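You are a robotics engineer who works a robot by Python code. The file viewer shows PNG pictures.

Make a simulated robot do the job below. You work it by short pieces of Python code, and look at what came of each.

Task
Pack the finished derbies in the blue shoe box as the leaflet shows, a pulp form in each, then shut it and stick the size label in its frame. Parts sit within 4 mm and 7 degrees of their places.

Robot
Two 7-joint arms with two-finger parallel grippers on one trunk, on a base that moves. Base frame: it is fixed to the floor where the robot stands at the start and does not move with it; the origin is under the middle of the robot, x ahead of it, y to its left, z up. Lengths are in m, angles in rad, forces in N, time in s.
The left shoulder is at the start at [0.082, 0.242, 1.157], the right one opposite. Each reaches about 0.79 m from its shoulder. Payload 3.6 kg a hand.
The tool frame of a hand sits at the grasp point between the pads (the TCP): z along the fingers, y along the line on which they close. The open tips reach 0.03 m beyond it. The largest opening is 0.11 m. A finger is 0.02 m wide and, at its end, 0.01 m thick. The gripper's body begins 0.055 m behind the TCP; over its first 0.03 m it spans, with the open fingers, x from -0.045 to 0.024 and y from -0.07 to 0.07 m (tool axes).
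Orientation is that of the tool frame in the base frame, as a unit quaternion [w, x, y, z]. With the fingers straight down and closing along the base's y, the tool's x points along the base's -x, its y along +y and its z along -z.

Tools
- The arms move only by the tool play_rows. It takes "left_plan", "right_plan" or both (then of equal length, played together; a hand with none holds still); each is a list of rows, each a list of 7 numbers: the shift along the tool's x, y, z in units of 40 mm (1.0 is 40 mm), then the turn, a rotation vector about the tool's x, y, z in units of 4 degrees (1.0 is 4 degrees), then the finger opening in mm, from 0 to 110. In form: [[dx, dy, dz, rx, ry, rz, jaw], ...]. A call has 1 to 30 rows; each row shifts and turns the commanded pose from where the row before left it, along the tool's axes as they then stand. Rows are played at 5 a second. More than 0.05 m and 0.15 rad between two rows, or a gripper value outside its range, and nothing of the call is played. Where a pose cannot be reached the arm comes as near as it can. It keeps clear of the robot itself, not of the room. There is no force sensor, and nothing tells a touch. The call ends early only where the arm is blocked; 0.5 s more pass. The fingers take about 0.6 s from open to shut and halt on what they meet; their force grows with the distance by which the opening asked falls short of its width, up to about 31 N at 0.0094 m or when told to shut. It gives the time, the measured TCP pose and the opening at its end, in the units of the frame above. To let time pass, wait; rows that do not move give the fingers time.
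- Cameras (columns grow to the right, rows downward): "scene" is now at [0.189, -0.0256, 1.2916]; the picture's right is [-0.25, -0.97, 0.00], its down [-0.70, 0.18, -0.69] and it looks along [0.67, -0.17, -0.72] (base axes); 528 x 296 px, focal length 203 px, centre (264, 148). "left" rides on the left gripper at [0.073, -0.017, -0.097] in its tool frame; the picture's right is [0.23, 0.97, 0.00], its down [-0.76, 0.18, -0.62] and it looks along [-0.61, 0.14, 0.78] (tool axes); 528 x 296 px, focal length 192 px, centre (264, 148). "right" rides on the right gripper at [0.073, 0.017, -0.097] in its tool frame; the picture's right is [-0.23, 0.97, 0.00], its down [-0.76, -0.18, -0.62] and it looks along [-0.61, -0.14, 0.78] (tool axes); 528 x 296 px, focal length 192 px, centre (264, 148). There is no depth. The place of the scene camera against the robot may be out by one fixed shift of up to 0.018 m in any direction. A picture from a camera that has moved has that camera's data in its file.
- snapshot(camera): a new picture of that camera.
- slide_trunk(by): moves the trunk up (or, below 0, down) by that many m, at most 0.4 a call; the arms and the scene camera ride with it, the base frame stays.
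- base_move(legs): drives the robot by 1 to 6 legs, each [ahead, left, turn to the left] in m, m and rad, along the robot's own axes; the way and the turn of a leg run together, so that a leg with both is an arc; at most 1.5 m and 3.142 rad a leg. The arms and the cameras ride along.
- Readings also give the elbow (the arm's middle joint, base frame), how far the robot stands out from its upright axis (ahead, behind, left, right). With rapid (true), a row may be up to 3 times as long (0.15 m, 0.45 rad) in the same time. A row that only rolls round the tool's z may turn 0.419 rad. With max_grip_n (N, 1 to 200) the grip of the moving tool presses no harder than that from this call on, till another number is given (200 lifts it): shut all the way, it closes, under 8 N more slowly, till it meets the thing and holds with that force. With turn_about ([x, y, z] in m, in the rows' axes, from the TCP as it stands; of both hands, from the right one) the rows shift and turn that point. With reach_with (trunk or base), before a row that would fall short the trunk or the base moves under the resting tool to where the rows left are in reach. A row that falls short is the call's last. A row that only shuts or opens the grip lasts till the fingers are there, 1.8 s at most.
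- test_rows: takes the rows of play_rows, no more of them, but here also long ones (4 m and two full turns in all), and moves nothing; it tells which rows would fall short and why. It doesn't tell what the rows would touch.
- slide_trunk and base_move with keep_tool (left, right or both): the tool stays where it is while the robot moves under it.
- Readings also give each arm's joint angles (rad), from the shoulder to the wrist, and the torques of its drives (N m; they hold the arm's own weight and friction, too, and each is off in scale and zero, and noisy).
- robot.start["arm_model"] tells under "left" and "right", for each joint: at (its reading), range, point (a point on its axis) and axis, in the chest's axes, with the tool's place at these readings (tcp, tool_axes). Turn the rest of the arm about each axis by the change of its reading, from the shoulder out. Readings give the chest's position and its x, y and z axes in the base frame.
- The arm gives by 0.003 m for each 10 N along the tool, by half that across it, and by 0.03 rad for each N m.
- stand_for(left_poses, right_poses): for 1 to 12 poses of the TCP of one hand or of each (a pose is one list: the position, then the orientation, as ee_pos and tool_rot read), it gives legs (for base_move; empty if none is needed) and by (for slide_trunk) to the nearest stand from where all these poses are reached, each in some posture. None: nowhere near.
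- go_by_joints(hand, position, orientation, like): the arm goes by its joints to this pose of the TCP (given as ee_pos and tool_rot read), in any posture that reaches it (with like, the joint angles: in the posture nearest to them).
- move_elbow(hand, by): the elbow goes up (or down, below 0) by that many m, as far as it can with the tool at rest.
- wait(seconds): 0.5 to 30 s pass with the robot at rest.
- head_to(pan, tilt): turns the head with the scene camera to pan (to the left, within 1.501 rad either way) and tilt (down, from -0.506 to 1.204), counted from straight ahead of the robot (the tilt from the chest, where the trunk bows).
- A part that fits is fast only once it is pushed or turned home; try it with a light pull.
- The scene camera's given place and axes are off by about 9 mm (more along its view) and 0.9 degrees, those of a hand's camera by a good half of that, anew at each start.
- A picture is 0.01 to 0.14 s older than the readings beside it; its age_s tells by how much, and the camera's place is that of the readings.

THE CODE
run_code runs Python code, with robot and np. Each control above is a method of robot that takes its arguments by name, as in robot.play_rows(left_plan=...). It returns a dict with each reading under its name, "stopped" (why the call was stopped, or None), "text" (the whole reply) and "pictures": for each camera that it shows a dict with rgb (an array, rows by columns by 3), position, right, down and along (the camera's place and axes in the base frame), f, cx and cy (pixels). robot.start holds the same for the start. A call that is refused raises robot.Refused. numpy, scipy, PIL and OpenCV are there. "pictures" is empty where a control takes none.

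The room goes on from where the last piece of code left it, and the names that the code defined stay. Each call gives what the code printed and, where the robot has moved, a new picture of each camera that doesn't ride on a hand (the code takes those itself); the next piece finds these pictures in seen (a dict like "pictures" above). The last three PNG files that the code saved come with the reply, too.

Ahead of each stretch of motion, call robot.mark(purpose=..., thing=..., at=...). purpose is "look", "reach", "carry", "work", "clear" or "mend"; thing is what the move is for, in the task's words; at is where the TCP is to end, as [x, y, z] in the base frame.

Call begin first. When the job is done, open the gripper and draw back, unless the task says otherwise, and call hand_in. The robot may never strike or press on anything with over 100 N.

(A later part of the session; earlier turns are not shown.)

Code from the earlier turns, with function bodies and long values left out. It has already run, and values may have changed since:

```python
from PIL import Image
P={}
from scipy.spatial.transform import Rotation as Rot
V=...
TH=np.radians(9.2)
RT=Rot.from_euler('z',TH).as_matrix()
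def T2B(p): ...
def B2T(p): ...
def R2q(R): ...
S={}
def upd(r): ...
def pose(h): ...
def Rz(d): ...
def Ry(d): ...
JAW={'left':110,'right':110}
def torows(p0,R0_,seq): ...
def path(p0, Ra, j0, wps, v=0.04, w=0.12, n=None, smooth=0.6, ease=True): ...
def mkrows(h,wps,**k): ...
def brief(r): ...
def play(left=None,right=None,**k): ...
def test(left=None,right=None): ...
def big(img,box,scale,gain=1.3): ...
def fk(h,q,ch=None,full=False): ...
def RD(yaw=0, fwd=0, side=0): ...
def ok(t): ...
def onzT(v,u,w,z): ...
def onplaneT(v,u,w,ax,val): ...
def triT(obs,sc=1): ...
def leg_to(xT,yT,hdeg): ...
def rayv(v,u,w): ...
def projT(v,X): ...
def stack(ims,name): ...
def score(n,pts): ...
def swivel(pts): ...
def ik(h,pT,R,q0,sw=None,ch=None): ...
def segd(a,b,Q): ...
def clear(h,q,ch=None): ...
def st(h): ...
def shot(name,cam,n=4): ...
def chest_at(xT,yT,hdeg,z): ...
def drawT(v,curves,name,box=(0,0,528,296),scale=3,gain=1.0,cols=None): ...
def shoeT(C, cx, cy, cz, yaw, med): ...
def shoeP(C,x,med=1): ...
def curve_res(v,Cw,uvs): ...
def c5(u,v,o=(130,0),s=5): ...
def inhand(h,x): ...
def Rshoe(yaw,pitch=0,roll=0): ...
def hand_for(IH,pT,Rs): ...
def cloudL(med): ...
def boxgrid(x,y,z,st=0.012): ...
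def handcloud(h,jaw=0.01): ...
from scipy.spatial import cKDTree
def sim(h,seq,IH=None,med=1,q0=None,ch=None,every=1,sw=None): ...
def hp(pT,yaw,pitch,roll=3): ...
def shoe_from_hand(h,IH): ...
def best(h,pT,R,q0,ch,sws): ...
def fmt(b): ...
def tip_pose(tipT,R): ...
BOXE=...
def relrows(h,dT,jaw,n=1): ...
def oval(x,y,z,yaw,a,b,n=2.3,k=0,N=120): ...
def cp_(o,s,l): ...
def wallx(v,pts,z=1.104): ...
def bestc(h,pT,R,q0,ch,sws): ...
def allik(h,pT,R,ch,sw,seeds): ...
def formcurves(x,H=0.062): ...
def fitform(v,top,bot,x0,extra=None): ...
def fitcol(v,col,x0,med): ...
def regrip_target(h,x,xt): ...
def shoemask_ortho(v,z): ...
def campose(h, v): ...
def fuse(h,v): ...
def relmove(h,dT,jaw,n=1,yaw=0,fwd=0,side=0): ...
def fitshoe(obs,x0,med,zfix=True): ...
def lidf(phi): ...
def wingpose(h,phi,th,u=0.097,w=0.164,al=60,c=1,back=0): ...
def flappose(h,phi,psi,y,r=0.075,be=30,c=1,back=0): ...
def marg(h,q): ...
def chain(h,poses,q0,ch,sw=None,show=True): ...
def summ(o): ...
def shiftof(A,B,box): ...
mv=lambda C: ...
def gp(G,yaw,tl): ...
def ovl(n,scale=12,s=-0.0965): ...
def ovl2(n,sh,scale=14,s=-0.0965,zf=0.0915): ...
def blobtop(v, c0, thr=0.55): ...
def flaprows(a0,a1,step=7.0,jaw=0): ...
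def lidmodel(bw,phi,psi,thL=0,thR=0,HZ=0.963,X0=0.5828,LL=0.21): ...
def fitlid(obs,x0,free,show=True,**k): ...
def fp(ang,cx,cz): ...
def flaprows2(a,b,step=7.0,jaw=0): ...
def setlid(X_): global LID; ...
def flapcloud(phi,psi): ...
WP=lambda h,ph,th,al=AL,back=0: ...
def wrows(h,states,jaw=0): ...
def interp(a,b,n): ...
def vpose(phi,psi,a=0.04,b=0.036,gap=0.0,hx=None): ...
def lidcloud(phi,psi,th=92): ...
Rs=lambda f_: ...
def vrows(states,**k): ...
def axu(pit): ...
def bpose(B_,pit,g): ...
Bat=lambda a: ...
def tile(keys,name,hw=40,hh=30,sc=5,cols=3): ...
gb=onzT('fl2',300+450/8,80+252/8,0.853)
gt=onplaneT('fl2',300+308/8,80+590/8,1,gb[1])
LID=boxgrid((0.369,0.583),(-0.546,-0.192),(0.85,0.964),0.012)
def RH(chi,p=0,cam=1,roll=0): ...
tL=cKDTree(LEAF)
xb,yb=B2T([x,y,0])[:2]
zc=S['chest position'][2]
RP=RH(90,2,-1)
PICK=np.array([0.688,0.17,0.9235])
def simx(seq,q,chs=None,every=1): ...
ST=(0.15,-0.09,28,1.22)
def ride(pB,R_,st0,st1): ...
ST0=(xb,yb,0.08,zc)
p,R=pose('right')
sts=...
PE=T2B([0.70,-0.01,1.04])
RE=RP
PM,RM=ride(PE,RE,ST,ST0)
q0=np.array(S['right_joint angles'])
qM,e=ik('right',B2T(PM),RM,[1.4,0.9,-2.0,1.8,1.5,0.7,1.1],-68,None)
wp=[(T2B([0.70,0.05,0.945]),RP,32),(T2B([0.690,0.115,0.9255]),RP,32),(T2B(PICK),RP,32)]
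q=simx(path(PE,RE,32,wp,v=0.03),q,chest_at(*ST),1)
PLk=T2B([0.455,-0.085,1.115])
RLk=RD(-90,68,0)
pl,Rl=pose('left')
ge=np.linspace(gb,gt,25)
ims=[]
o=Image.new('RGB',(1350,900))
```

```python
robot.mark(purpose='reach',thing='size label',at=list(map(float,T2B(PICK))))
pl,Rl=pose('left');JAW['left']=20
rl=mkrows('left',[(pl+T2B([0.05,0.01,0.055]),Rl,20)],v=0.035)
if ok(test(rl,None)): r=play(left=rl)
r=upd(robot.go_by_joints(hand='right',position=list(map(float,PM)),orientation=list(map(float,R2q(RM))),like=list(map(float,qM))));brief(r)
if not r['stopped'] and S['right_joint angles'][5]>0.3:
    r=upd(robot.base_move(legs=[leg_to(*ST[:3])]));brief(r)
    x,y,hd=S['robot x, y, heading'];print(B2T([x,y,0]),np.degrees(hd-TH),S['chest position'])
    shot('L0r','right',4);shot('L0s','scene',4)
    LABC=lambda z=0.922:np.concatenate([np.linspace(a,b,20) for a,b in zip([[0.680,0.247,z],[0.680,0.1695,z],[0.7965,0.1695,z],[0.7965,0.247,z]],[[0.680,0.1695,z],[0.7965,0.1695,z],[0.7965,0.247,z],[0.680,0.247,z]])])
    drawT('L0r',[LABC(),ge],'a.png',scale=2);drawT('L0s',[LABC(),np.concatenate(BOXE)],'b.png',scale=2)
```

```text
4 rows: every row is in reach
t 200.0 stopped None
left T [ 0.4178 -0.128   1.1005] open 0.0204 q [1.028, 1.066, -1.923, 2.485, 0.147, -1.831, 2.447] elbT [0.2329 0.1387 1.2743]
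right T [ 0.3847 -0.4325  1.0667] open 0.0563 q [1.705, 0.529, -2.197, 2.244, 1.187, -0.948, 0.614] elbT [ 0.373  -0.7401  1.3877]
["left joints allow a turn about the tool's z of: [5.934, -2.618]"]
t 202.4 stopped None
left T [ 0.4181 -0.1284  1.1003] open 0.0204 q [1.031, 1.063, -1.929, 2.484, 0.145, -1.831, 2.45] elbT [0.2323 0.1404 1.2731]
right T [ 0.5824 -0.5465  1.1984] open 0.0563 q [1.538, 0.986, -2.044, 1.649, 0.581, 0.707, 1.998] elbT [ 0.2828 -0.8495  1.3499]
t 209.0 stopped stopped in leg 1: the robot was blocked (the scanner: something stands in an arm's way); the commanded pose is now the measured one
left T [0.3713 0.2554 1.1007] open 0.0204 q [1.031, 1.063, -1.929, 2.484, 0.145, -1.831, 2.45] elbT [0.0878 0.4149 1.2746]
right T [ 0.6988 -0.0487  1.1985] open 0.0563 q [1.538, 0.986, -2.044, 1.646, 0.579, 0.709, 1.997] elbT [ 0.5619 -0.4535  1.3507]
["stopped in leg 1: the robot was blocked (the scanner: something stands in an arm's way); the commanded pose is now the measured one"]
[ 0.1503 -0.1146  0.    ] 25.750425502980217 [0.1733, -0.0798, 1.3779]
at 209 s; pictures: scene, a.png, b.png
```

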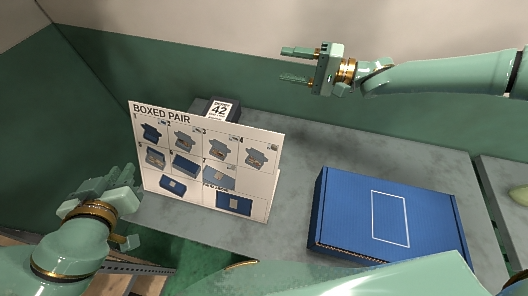

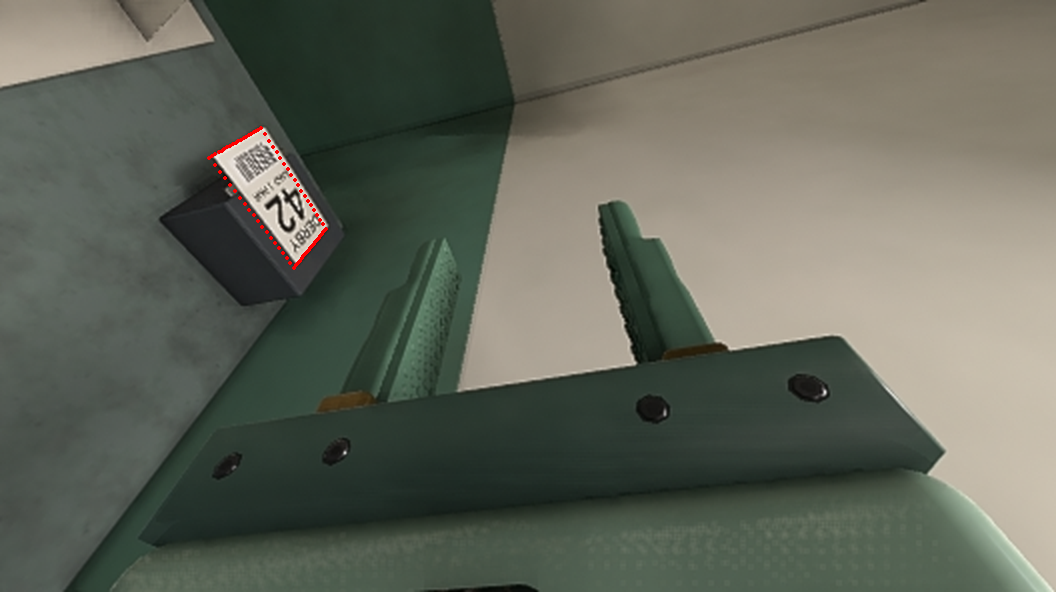

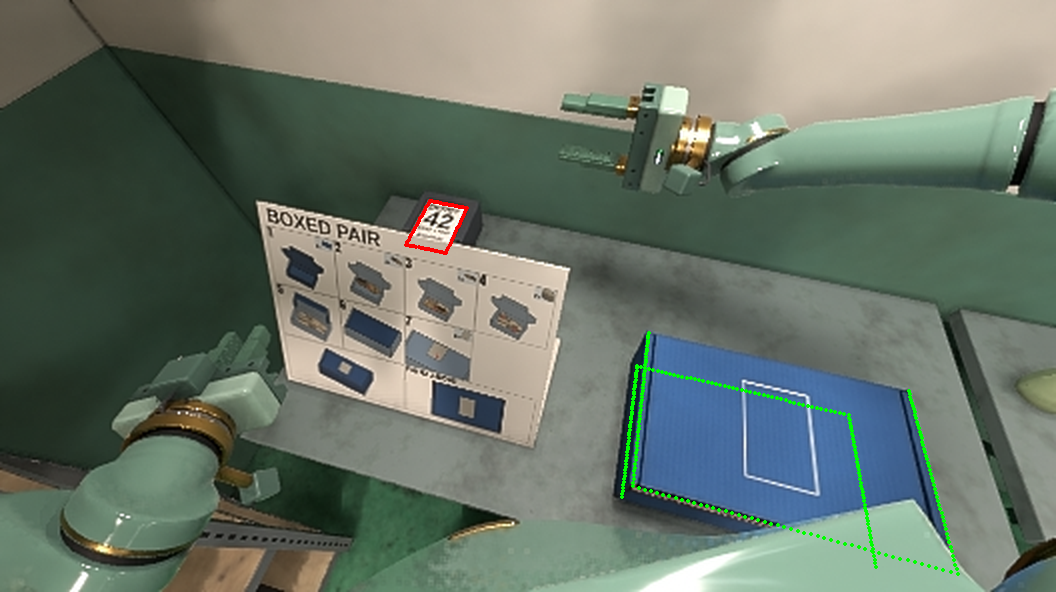

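```python
def vline(obs):
    A=[];b=[]
    for v,u,w in obs:
        o,d=rayv(v,u,w);o=B2T(o);d=B2T(d);n=np.array([d[1],-d[0]]);n/=np.linalg.norm(n);A.append(n);b.append(n@o[:2])
    x=np.linalg.lstsq(np.array(A),np.array(b),rcond=None)[0];return x,(np.array(A)@x-b).round(3)
print(vline([('L0s',205/2,536/2),('L0s',345/2,545/2),('fl0',702/2,190/2),('fl0',755/2,330/2),('wr0',705/2,225/2),('wr0',735/2,340/2),('v6r',60+838/3,262/3),('v6r',60+865/3,450/3)]))
print(onzT('L0s',350/2,545/2,0.0),onzT('fl0',697/2,178/2,0.0))
shot('L0l','left',3)
stack([big(P['L0l']['rgb'].astype(float),(0,0,528,296),2,1.2),big(P['L0s']['rgb'].astype(float),(0,190,260,296),4,1.4)],'a.png')
stack([big(V[k][1]['rgb'].astype(float),(0,0,528,296),2,1.2) for k in ('s0_scene','s1')],'b.png')
print(S['stands out'])
```

```text
(array([0.167 , 0.4346]), array([-0.   , -0.003,  0.004, -0.002,  0.003, -0.006,  0.001,  0.003]))
[0.1671 0.4543 0.    ] [-0.0991  1.0883  0.    ]
[0.547, 0.289, 0.569, 0.561]
at 209 s; pictures: a.png, b.png
```

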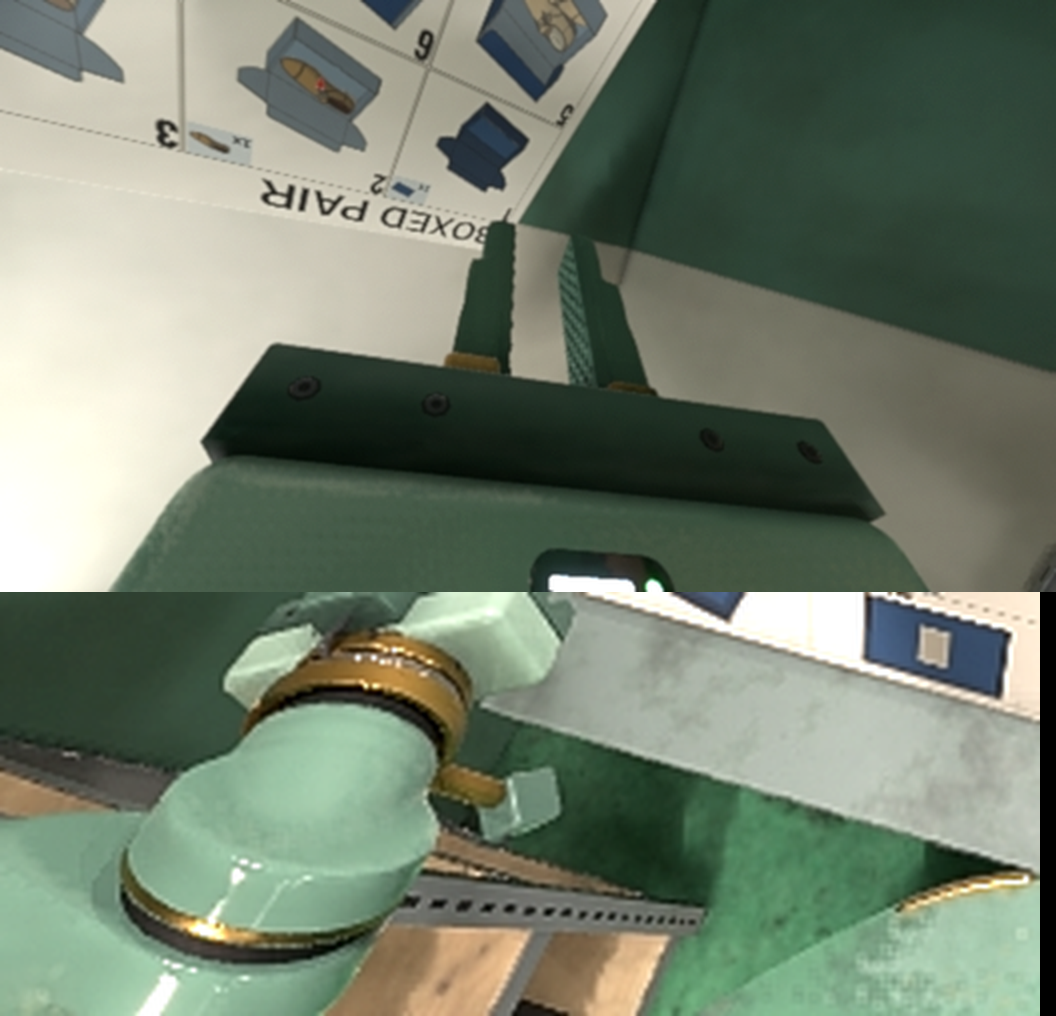

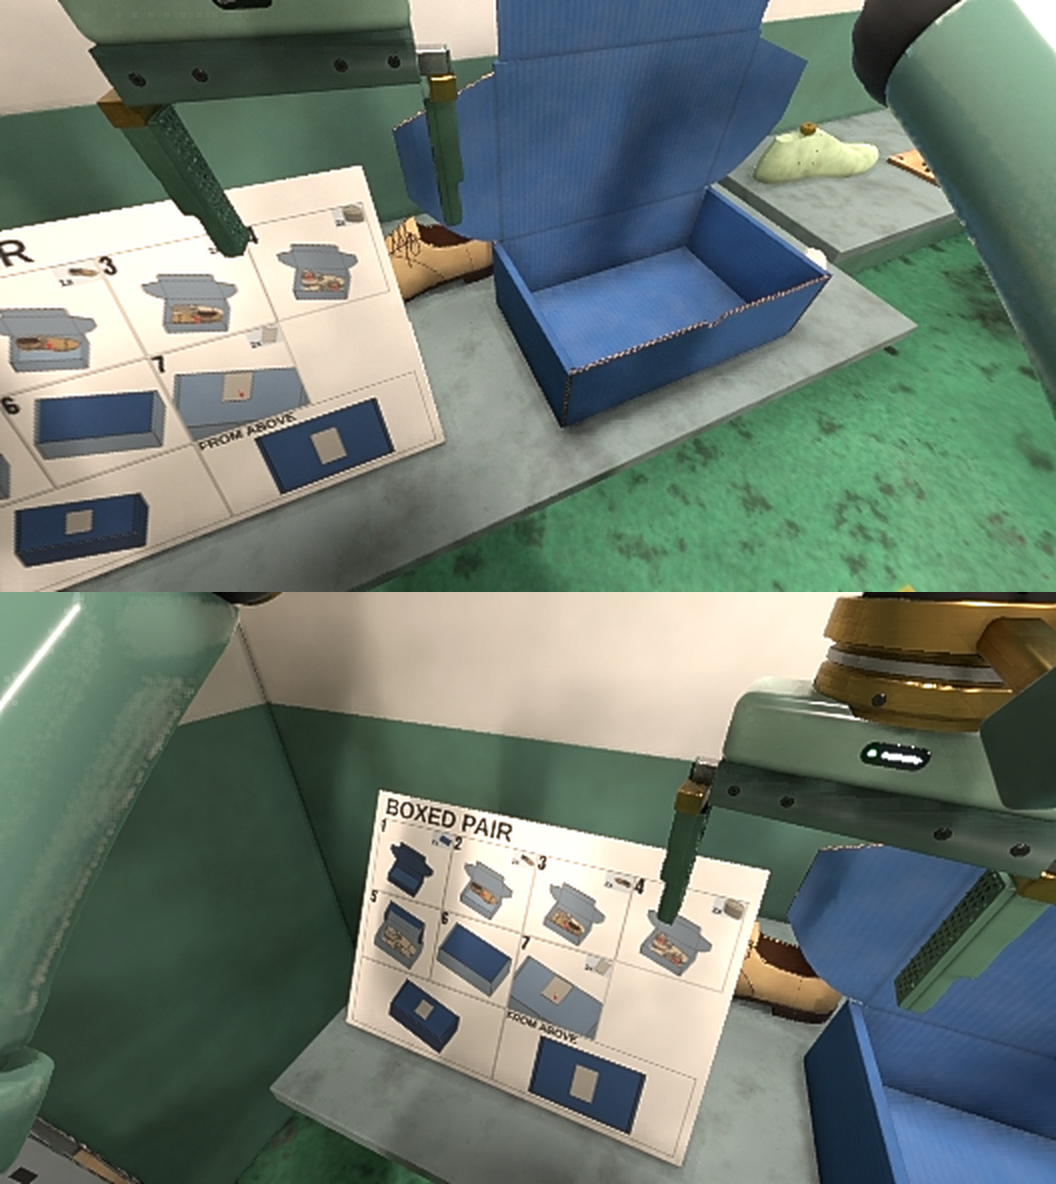

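```python
ims=[]
for k in ['wr0','fl7','v6r','v1r']:
    cur=[np.linspace([0.167,0.445,z_],[-0.4,0.445,z_],25) for z_ in (0.8,1.0,1.2,1.4)]+[np.linspace([0.167,0.445,0.],[0.167,0.445,1.8],19)]
    ims.append(drawT(k,cur,None,box=(290,30,528,230),scale=3,gain=1.2))
o=Image.new('RGB',(1428,1200))
for i,im in enumerate(ims): o.paste(im,(i%2*714,i//2*600))
o.save('a.png')
a,Rr,pts,_=fk('left',S['left_joint angles'],None,True);print(B2T(pts).round(3),swivel(pts))
```

```text
[[0.1   0.059 1.377]
 [0.07  0.12  1.377]
 [0.069 0.21  1.353]
 [0.086 0.415 1.274]
 [0.138 0.347 1.23 ]
 [0.217 0.174 1.183]
 [0.261 0.197 1.159]] 84.46088482632516
at 209 s; pictures: a.png
```

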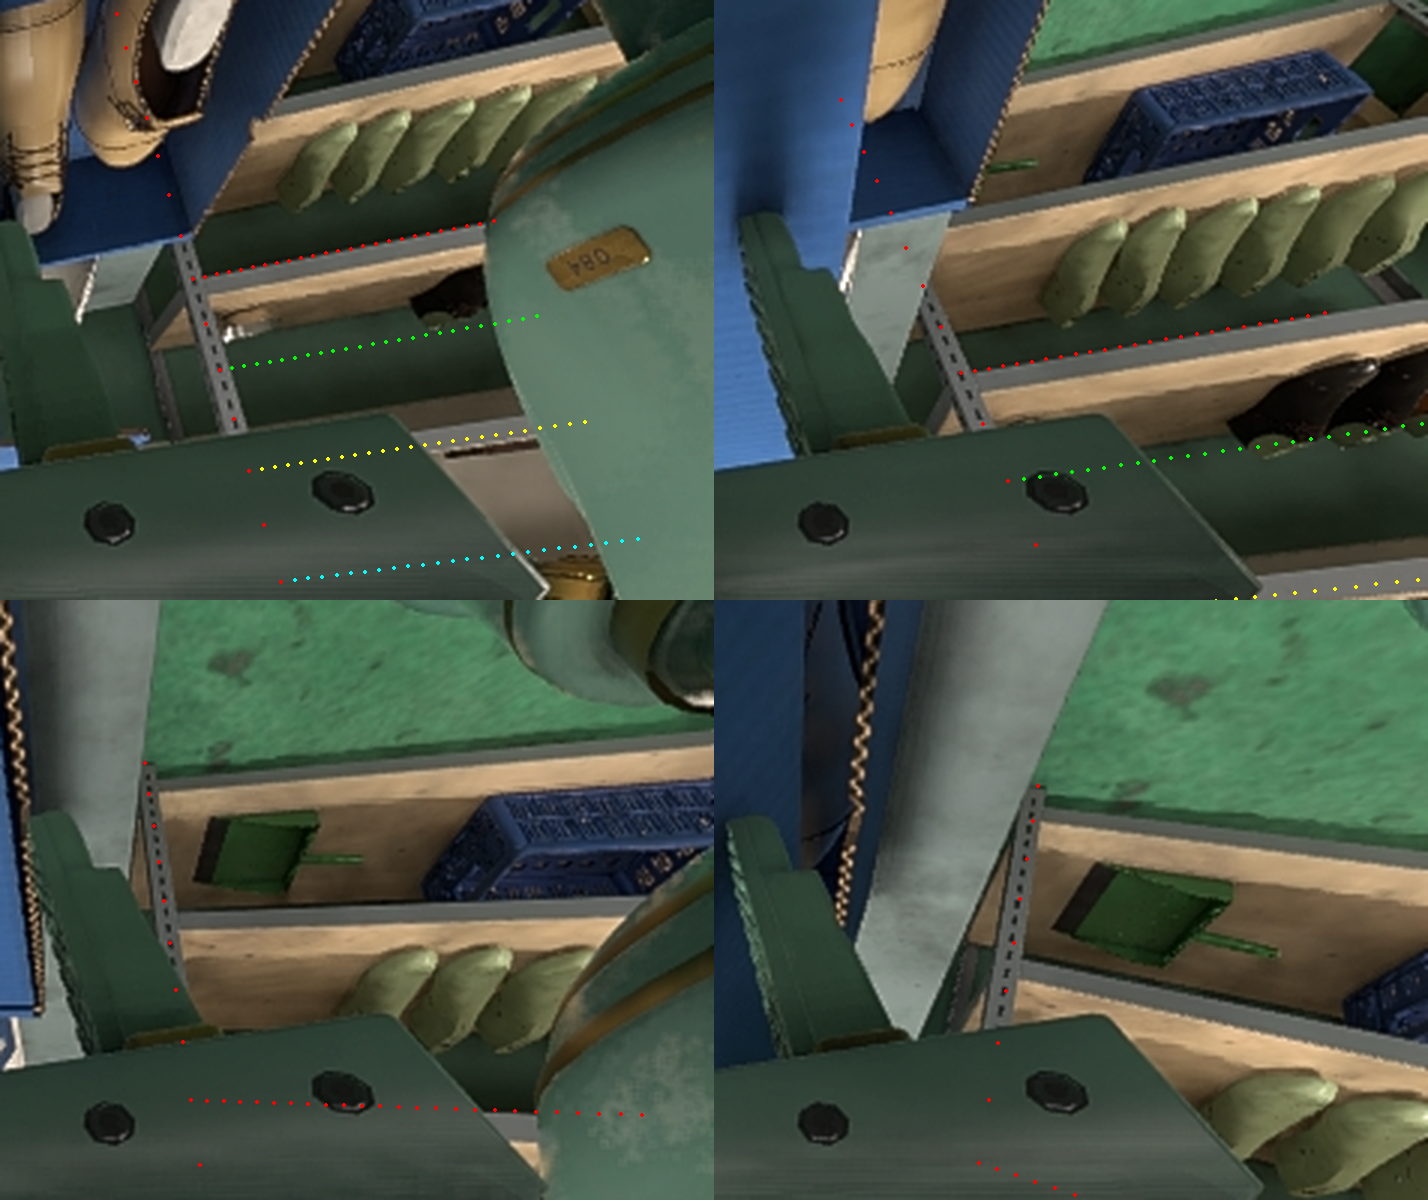

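```python
pl,Rl=pose('left');q=np.array(S['left_joint angles'])
for sw in (84,75,65,55,45,35):
    q,e=ik('left',B2T(pl),Rl,q,sw,None);pts=fk('left',q,None,True)[2];print(sw,round(swivel(pts)),q.round(2),'e%.1f'%e,B2T(pts[3]).round(3))
x,y,hd=S['robot x, y, heading'];xb,yb=B2T([x,y,0])[:2];hb=np.degrees(hd-TH)
for stand in [(xb,yb,hb,1.26),(xb,yb,hb,1.22),(xb,yb,hb,1.18),(xb,yb-0.04,hb,1.2),(xb,yb-0.07,hb,1.17)]:
    ch=chest_at(*stand)
    for sw in (-65,-85):
        qq,e=ik('right',PICK,RP,[1.28,0.45,-1.88,1.19,0.78,0.68,1.74],sw,ch);c,el=clear('right',qq,ch);print(np.round(stand,2),sw,qq.round(2),'e%.1f'%e,c['lid'][:2],c['leaf'])
```

```text
84 84 [ 1.05  1.06 -1.94  2.48  0.15 -1.83  2.46] e0.0 [0.089 0.415 1.276]
75 75 [ 1.29  0.99 -2.21  2.48  0.23 -1.92  2.64] e0.0 [0.122 0.419 1.302]
65 65 [ 1.48  0.88 -2.44  2.48  0.32 -2.01  2.84] e0.0 [0.16  0.416 1.33 ]
55 59 [ 1.57  0.8  -2.55  2.48  0.38 -2.05  2.96] e0.0 [0.182 0.411 1.346]
45 59 [ 1.57  0.8  -2.55  2.48  0.38 -2.05  2.96] e0.0 [0.182 0.411 1.346]
35 59 [ 1.57  0.8  -2.55  2.48  0.38 -2.05  2.96] e0.0 [0.182 0.411 1.346]
[ 0.15 -0.11 25.75  1.26] -65 [ 1.23  0.13 -2.12  0.71  0.79  0.93  1.83] e0.0 [0.15  0.106] [0.137 0.115 0.111]
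[ 0.15 -0.11 25.75  1.26] -85 [ 1.12  0.17 -1.77  0.71  0.4   0.83  1.99] e0.0 [0.129 0.084] [0.151 0.117 0.111]
[ 0.15 -0.11 25.75  1.22] -65 [ 1.39  0.26 -2.12  1.03  0.97  0.81  1.69] e0.0 [0.148 0.111] [0.166 0.117 0.111]
[ 0.15 -0.11 25.75  1.22] -85 [ 1.23  0.32 -1.77  1.03  0.58  0.64  1.92] e0.0 [0.112 0.082] [0.188 0.117 0.111]
[ 0.15 -0.11 25.75  1.18] -65 [ 1.53  0.34 -2.13  1.26  1.13  0.73  1.59] e0.0 [0.146 0.116] [0.186 0.117 0.111]
[ 0.15 -0.11 25.75  1.18] -85 [ 1.34  0.41 -1.77  1.26  0.75  0.51  1.84] e0.0 [0.1   0.087] [0.209 0.117 0.111]
[ 0.15 -0.15 25.75  1.2 ] -65 [ 1.44  0.17 -2.13  0.98  1.04  0.76  1.73] e0.0 [0.137 0.105] [0.175 0.117 0.111]
[ 0.15 -0.15 25.75  1.2 ] -85 [ 1.3   0.22 -1.79  0.98  0.64  0.59  1.94] e0.0 [0.103 0.08 ] [0.197 0.117 0.111]
[ 0.15 -0.18 25.75  1.17] -65 [ 1.53  0.13 -2.13  1.01  1.13  0.69  1.72] e0.0 [0.127 0.102] [0.19  0.117 0.111]
[ 0.15 -0.18 25.75  1.17] -85 [ 1.38  0.19 -1.79  1.01  0.74  0.51  1.93] e0.0 [0.091 0.078] [0.213 0.117 0.111]
at 209 s; pictures: none, as the robot has not moved
```

```python
ST=(0.15,-0.148,42,1.27)
p,R=pose('right');zc=S['chest position'][2]
sts=[(xb+(ST[0]-xb)*f_,yb+(ST[1]-yb)*f_,hb+(ST[2]-hb)*f_,zc) for f_ in np.linspace(0,1,4)]
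q=simx([(p,R,56)]*4,np.array(S['right_joint angles']),[chest_at(*s_) for s_ in sts],3)
pe=p+[0,0,ST[3]-zc]
q=simx([(pe,R,56)],q,chest_at(*ST))
wp=[(T2B([0.70,0.04,0.95]),RP,32),(T2B([0.690,0.115,0.9255]),RP,32),(T2B(PICK),RP,32)]
q=simx(path(pe,R,56,wp,v=0.03),q,chest_at(*ST),3)
for s_ in sts+[ST]: print(B2T(fk('left',S['left_joint angles'],chest_at(*s_),True)[2][3]).round(3),B2T(fk('left',S['left_joint angles'],chest_at(*s_))[0]).round(3))
r=upd(robot.base_move(legs=[leg_to(*ST[:3])],keep_tool='right'));brief(r)
x,y,hd=S['robot x, y, heading'];xb,yb=B2T([x,y,0])[:2];hb=np.degrees(hd-TH);print(xb,yb,hb,S['chest position'])
```

```text
0 [ 0.699 -0.049  1.198] e0.0 [ 1.54  0.99 -2.03  1.67  0.59  0.69  1.99] sw-69 arm box [0.386 0.265 0.264] leaf [0.428 0.236 0.168] hand box 0.204 leaf 0.114 disp 0.293
 3 [ 0.699 -0.049  1.198] e0.0 [ 1.48  1.37 -2.    1.89  0.75  0.61  1.8 ] sw-69 arm box [0.39  0.265 0.264] leaf [0.412 0.236 0.168] hand box 0.204 leaf 0.114 disp 0.293
 0 [ 0.699 -0.049  1.091] e0.0 [ 1.49  1.42 -1.98  1.94  0.75  0.6   1.78] sw-70 arm box [0.282 0.172 0.172] leaf [0.344 0.218 0.144] hand box 0.119 leaf 0.075 disp 0.214
 0 [ 0.699 -0.04   1.077] e0.0 [ 1.46  1.37 -1.98  1.91  0.78  0.62  1.72] sw-68 arm box [0.278 0.163 0.162] leaf [0.341 0.213 0.144] hand box 0.113 leaf 0.068 disp 0.201
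 3 [0.7   0.005 1.006] e0.0 [ 1.28  1.12 -1.95  1.67  0.86  0.76  1.54] sw-65 arm box [0.242 0.124 0.124] leaf [0.312 0.206 0.162] hand box 0.080 leaf 0.067 disp 0.128
 6 [0.698 0.058 0.944] e0.0 [ 1.16  0.87 -1.93  1.39  0.86  0.86  1.51] sw-65 arm box [0.199 0.113 0.129] leaf [0.264 0.196 0.125] hand box 0.093 leaf 0.057 disp 0.063
 9 [0.689 0.139 0.925] e0.0 [ 1.14  0.61 -1.9   1.14  0.92  0.83  1.55] sw-70 arm box [0.169 0.114 0.177] leaf [0.198 0.132 0.112] hand box 0.148 leaf 0.014 disp 0.006
11 [0.688 0.17  0.923] e0.0 [ 1.15  0.51 -1.91  1.02  0.92  0.82  1.59] sw-71 arm box [0.161 0.12  0.202] leaf [0.169 0.117 0.111] hand box 0.176 leaf 0.025 disp 0.006
[0.092 0.414 1.272] [0.373 0.251 1.097]
[0.042 0.394 1.272] [0.338 0.26  1.097]
[-0.007  0.371  1.272] [0.3   0.264 1.097]
[-0.054  0.343  1.272] [0.262 0.266 1.097]
[-0.047  0.349  1.158] [0.264 0.268 0.976]
t 212.0 stopped None
left T [0.2602 0.2687 1.1008] open 0.0204 q [1.031, 1.063, -1.929, 2.484, 0.145, -1.831, 2.45] elbT [-0.0587  0.3423  1.2719]
right T [ 0.7    -0.0515  1.199 ] open 0.0563 q [1.45, 1.375, -1.974, 1.873, 0.714, 0.613, 1.831] elbT [ 0.596  -0.47    1.3554]
0.1471119569903477 -0.14498548931003433 42.07972266420868 [0.1775, -0.1103, 1.3768]
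at 212 s; pictures: scene
```

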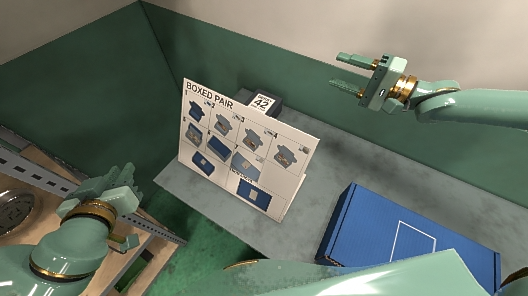

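```python
r=upd(robot.slide_trunk(by=-0.105));brief(r)
if not r['stopped']:
    JAW['right']=56
    wp=[(T2B([0.70,0.035,0.965]),RP,40),(T2B([0.693,0.085,0.938]),RP,36)]
    rr=mkrows('right',wp,v=0.035)
    if ok(test(None,rr)):
        r=play(right=rr)
        shot('L1r','right',6);shot('L1s','scene',4)
        drawT('L1r',[LABC()],'a.png',box=(150,20,380,200),scale=5,gain=1.3)
        print(clear('right',S['right_joint angles']))
```

```text
t 213.8 stopped None
left T [0.2615 0.27   0.9919] open 0.0204 q [0.038, 0.967, -0.836, 2.513, -0.077, -1.515, 1.82] elbT [-0.1303  0.2577  1.0768]
right T [ 0.7004 -0.0515  1.0959] open 0.0563 q [0.915, 1.435, -1.339, 1.937, 0.565, 0.531, 1.958] elbT [ 0.5922 -0.4802  1.2287]
8 rows: every row is in reach
t 216.3 stopped None
left T [0.261  0.2704 0.9895] open 0.0204 q [0.038, 0.967, -0.838, 2.512, -0.079, -1.515, 1.822] elbT [-0.1292  0.2562  1.0729]
right T [0.6926 0.0872 0.9348] open 0.0381 q [0.845, 0.798, -1.403, 1.306, 0.456, 0.644, 1.817] elbT [ 0.6081 -0.3299  1.101 ]
["right joints allow a turn about the tool's z of: [1.571, -5.76]"]
({'lid': array([0.14 , 0.093, 0.14 ]), 'leaf': array([0.257, 0.169, 0.117])}, array([ 0.607, -0.33 ,  1.102]))
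at 216 s; pictures: scene, a.png
```

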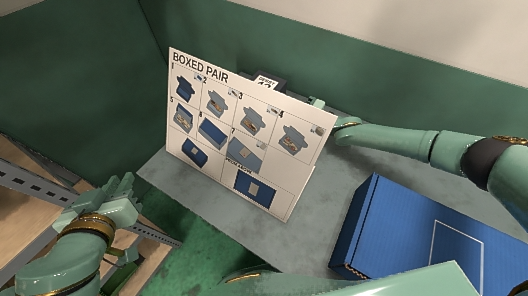

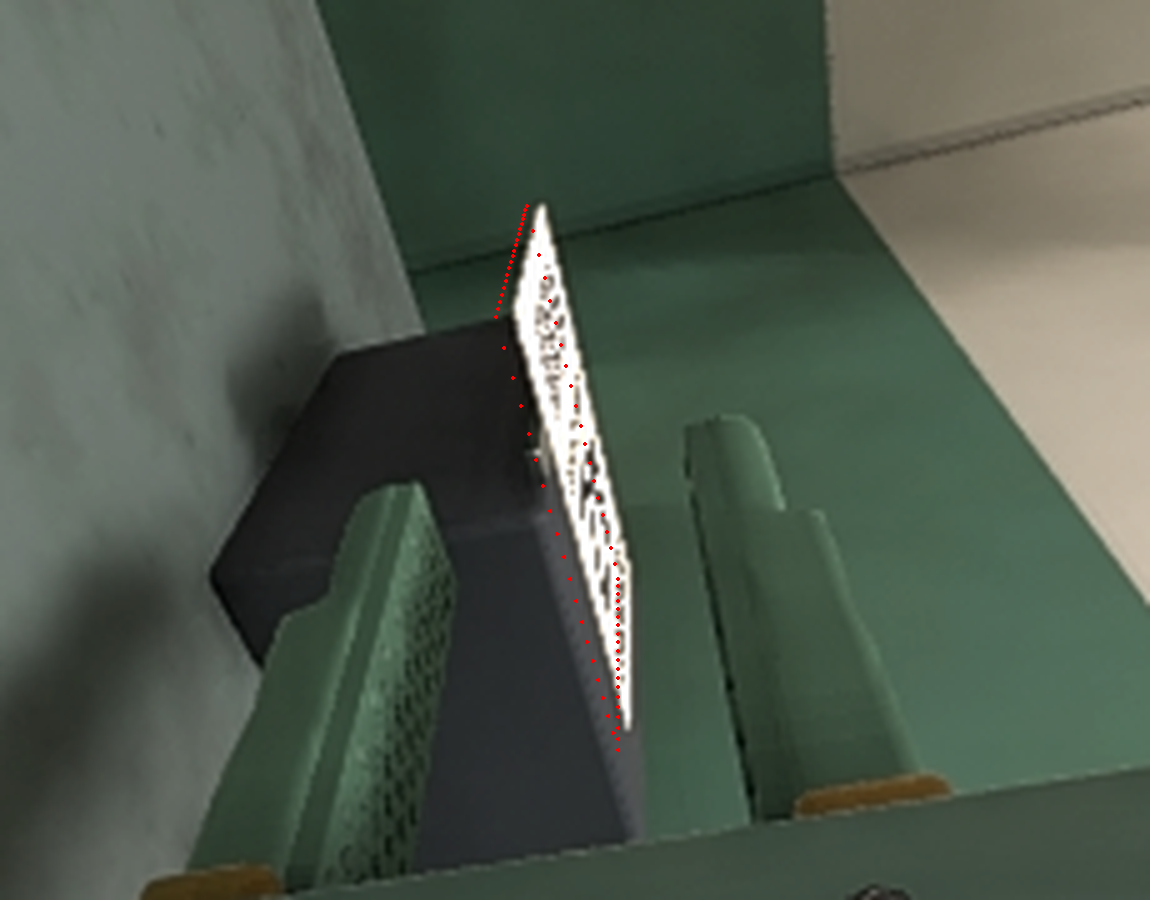

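```python
c1={'FR':(513,315),'FL':(542,203),'BR':(627,732),'BL':(631,570)}
c0={'FR':(211,156),'FL':(265,126),'BR':(295,265),'BL':(327,226)}
c6={'FL':(425,72),'FR':(322,407),'BR':(704,505),'BL':(848,194)}
for k in c1:
    X_,res=triT([('L1r',150+c1[k][0]/5,20+c1[k][1]/5),('L0r',c0[k][0]/2,c0[k][1]/2),('l6',260+c6[k][0]/8,c6[k][1]/8)]);print(k,X_.round(4),[(float(a),float(b)) for a,b in res],onplaneT('L1r',150+c1[k][0]/5,20+c1[k][1]/5,1,0.170 if k[1]=='R' else 0.247).round(4))
print('bar',onplaneT('L1r',150+535/5,20+452/5,1,0.158),'block corner',onplaneT('L1r',150+540/5,20+517/5,1,0.150))
print(B2T(campose('right','L1r')[0]),B2T(pose('right')[0]),np.degrees(Rot.from_matrix(RT.T@pose('right')[1]@RP.T@RT).as_rotvec()))
big(P['L1r']['rgb'].astype(float),(235,70,285,135),14,1.6).save('a.png')
```

```text
FR [0.6795 0.1697 0.925 ] [(-0.6, -0.8), (0.4, 0.2), (0.1, 0.2)] [0.6805 0.17   0.9252]
FL [0.6795 0.2474 0.9264] [(0.2, -0.8), (-0.3, 0.3), (0.3, -0.1)] [0.6802 0.247  0.9259]
BR [0.7936 0.1701 0.9254] [(0.4, 1.3), (0.2, -0.2), (-0.4, -0.5)] [0.7912 0.17   0.9254]
BL [0.7937 0.2464 0.9262] [(-0.3, 0.2), (0.5, 0.0), (-0.4, 0.0)] [0.7938 0.247  0.9267]
bar [0.7031 0.158  0.9245] block corner [0.7128 0.15   0.9236]
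[0.6936 0.0869 0.935 ] [0.6926 0.0872 0.9348] [-0.0392 -0.0775  0.1334]
at 216 s; pictures: a.png
```

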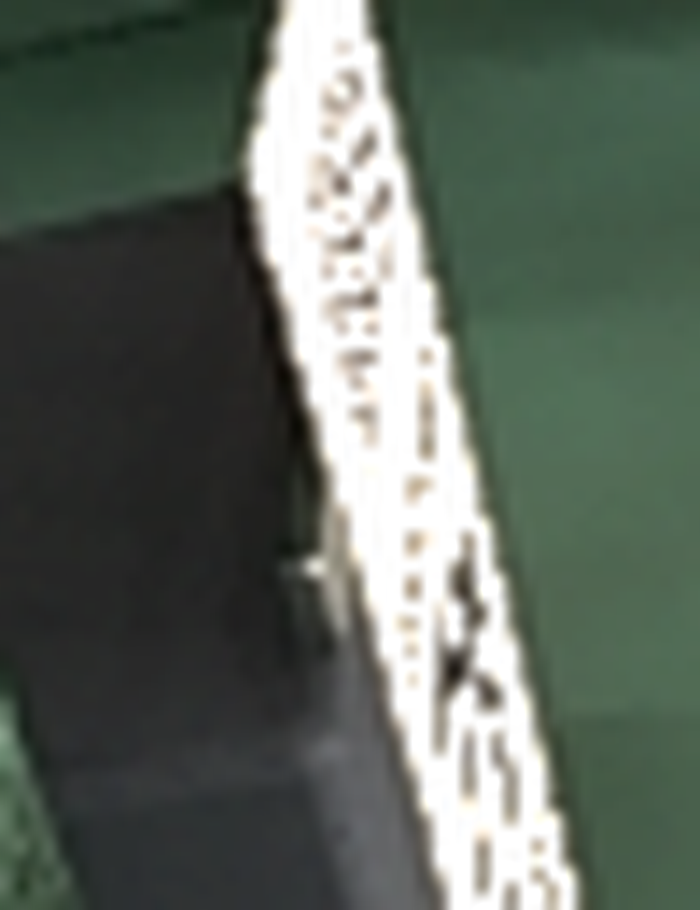

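```python
fuse('right','L1r');p,R=pose('right')
dc=B2T(p)-B2T(campose('right','L1r')[0])
RP0=RH(90,0.3,-1);PICK=np.array([0.6885,0.171,0.9258])+dc
JAW['right']=36
rr=mkrows('right',[(T2B(PICK+[0,-0.045,0.001]),RP0,24),(T2B(PICK),RP0,18)],v=0.02)
if ok(test(None,rr)):
    r=play(right=rr)
    shot('L2r','right',4)
    drawT('L2r',[LABC(0.9255)],'a.png',box=(150,20,380,220),scale=5,gain=1.2)
    print(B2T(campose('right','L2r')[0]),clear('right',S['right_joint angles']))
```

```text
6 rows: every row is in reach
t 217.8 stopped None
left T [0.2611 0.2702 0.9893] open 0.0204 q [0.038, 0.965, -0.84, 2.51, -0.079, -1.515, 1.822] elbT [-0.1292  0.2562  1.0729]
right T [0.6876 0.169  0.9261] open 0.0202 q [0.916, 0.524, -1.428, 1.002, 0.419, 0.688, 1.85] elbT [ 0.5968 -0.247   1.0826]
["right joints allow a turn about the tool's z of: [1.396, -5.585]"]
[0.6872 0.1692 0.925 ] ({'lid': array([0.119, 0.083, 0.2  ]), 'leaf': array([0.185, 0.116, 0.109])}, array([ 0.592, -0.246,  1.083]))
at 218 s; pictures: scene, a.png
```

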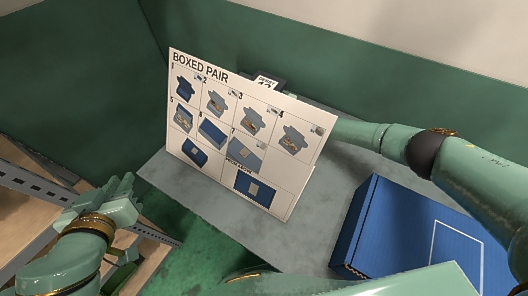

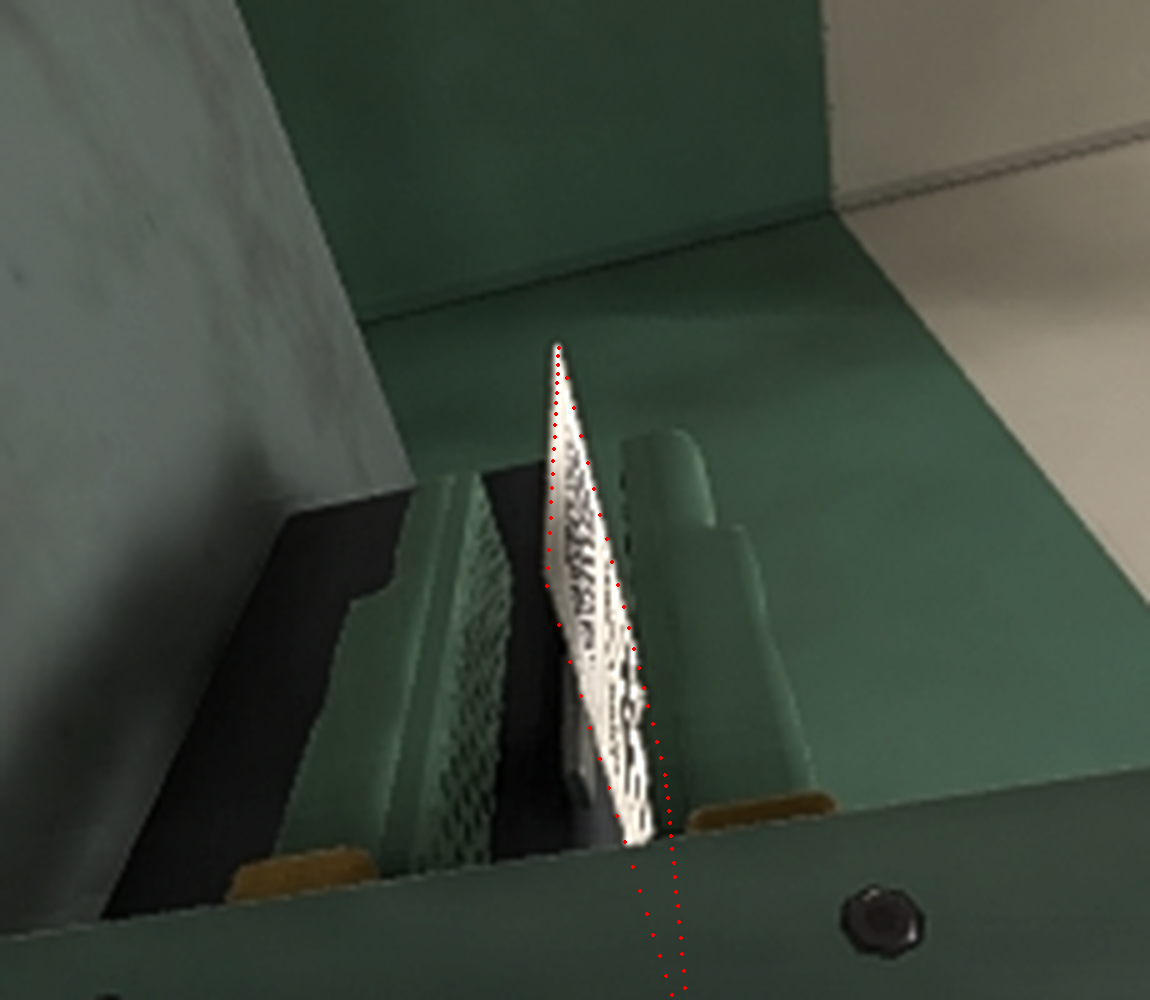

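```python
r=play(right=[[0,0,0,0,0,0,0]],max_grip_n=20)
shot('L3r','right',4)
robot.mark(purpose='work',thing='size label',at=list(map(float,T2B([0.69,0.17,0.985]))))
p,R=pose('right')
# peel: tab rises and tilts about the label's far edge
E0=T2B([0.7937,B2T(p)[1],0.9255])
def peel(a): Q=RT@Ry(a)@RT.T;return E0+Q@(p-E0),Q@R,0
print(B2T(peel(8)[0]))
r=play(right=torows(p,R,[peel(a) for a in (1.5,4,7,9)]))
shot('L4r','right',4);shot('L4s','scene',6)
stack([big(P[k]['rgb'].astype(float),(170,60,350,200),5,1.1) for k in ('L3r','L4r')],'a.png')
big(P['L4s']['rgb'].astype(float),(235,55,355,145),8,1.1).save('b.png');print(S['right_joint torques'],B2T(pose('right')[0]-peel(9)[0]))
```

```text
t 218.9 stopped None
left T [0.2611 0.2702 0.9894] open 0.0204 q [0.038, 0.965, -0.84, 2.51, -0.08, -1.515, 1.822] elbT [-0.1292  0.2562  1.0729]
right T [0.6869 0.1695 0.9267] open 0.0 q [0.918, 0.525, -1.428, 1.007, 0.421, 0.681, 1.854] elbT [ 0.5948 -0.2501  1.0814]
["right joints allow a turn about the tool's z of: [1.396, -5.585]"]
[0.6881 0.1695 0.9415]
t 220.1 stopped None
left T [0.2611 0.2702 0.9893] open 0.0204 q [0.038, 0.965, -0.84, 2.51, -0.08, -1.515, 1.822] elbT [-0.1292  0.2562  1.0729]
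right T [0.6906 0.1695 0.9416] open 0.0 q [0.951, 0.564, -1.452, 1.075, 0.485, 0.639, 2.002] elbT [ 0.6047 -0.2509  1.0935]
["right joints allow a turn about the tool's z of: [1.222, -5.934]"]
[15.65, 1.26, 4.94, 2.84, 0.13, 0.87, 0.1] [ 0.0021  0.     -0.0018]
at 220 s; pictures: scene, a.png, b.png
```

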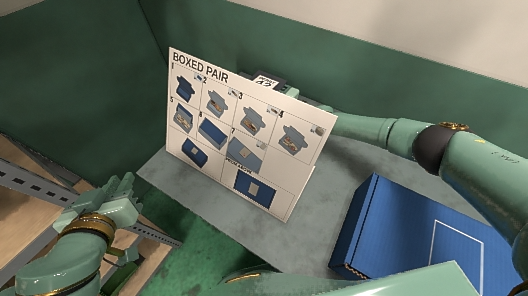

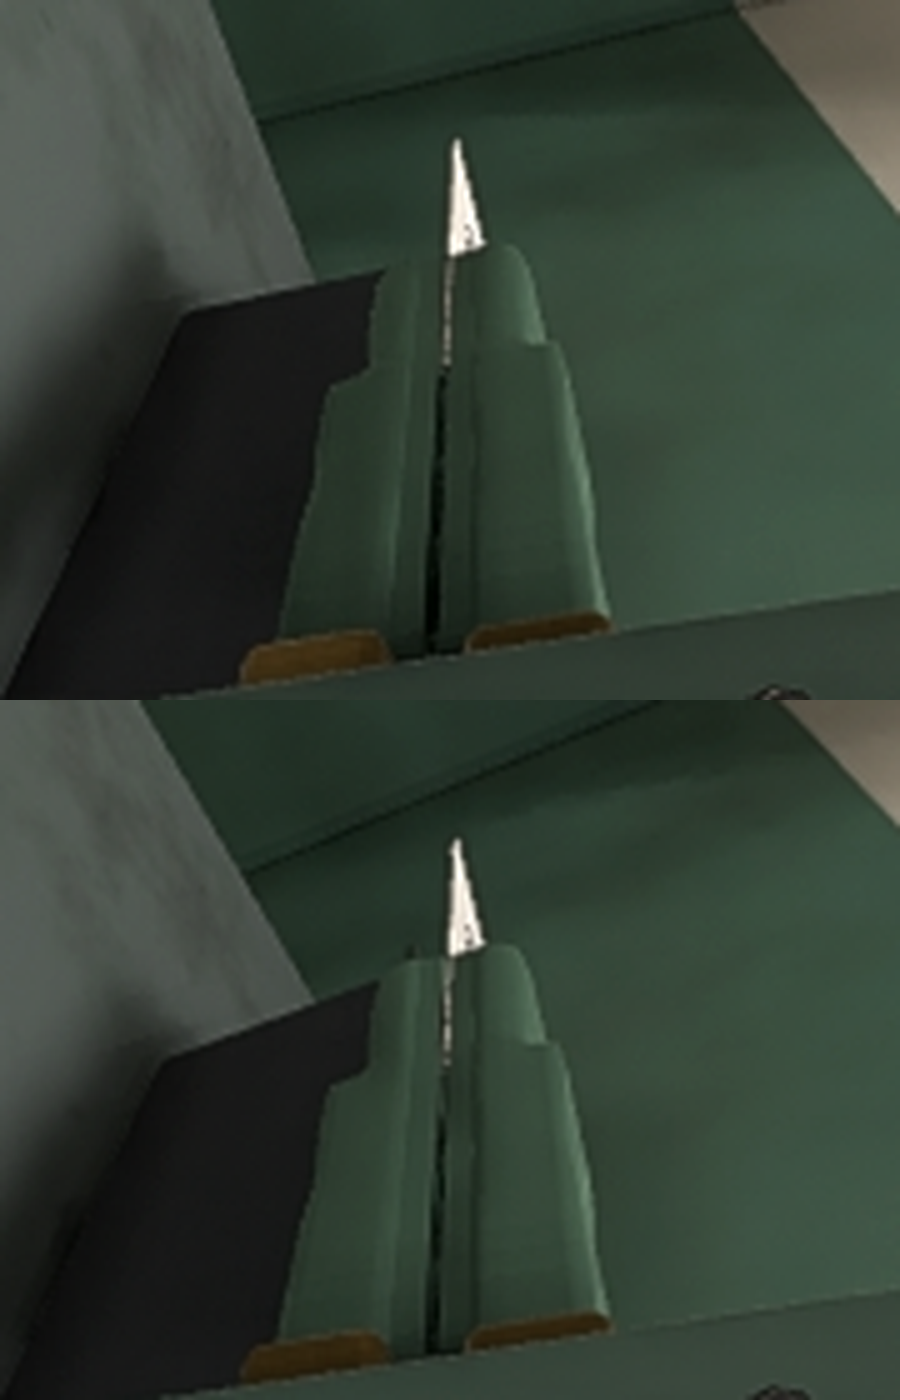

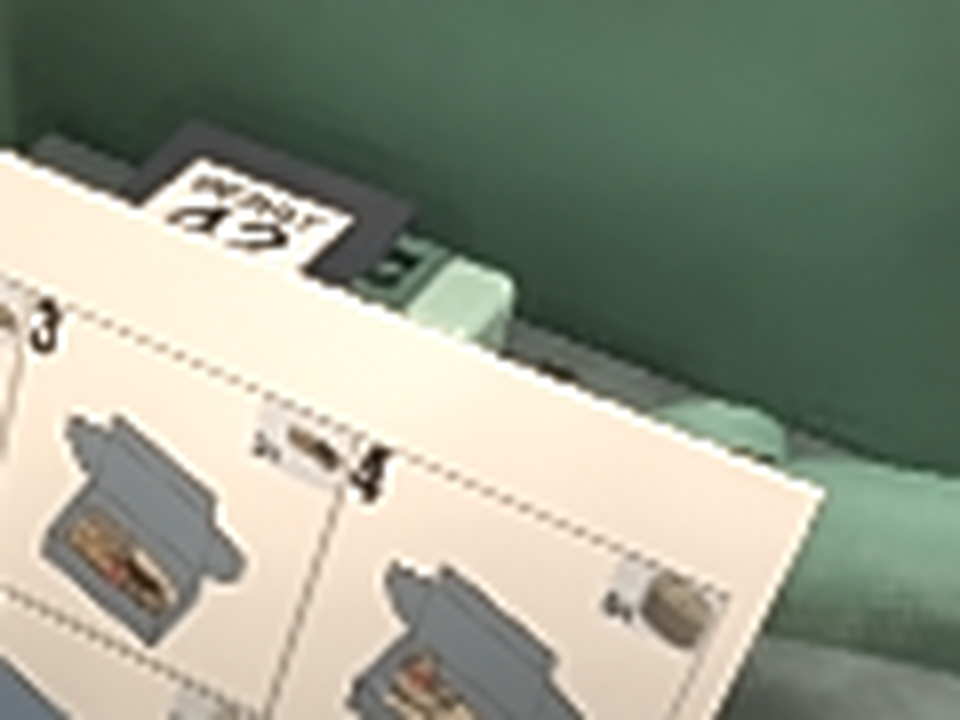

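```python
shot('s1','scene',4);shot('r1','right',4);shot('l1','left',2)
big(V['s1'][1]['rgb'].astype(float),(0,0,528,296),3,1.1).save('a.png')
big(V['r1'][1]['rgb'].astype(float),(0,0,528,296),3,1.1).save('b.png')
big(V['l1'][1]['rgb'].astype(float),(0,0,528,296),3,1.1).save('c.png')
p,R=pose('right');print(B2T(p),(RT.T@R).round(3),S['right_opening'],S['robot x, y, heading'],S['chest position'])
print(S['right_joint angles'],S['right_elbow'])
```

```text
[0.6906 0.1695 0.9416] [[-0.987  0.159  0.001]
 [ 0.002  0.008  1.   ]
 [ 0.159  0.987 -0.009]] 0.0 [0.1684, -0.1196, 0.895] [0.188, -0.0957, 1.2721]
[0.951, 0.564, -1.452, 1.075, 0.485, 0.639, 2.002] [0.637, -0.151, 1.0935]
at 220 s; pictures: a.png, b.png, c.png
```

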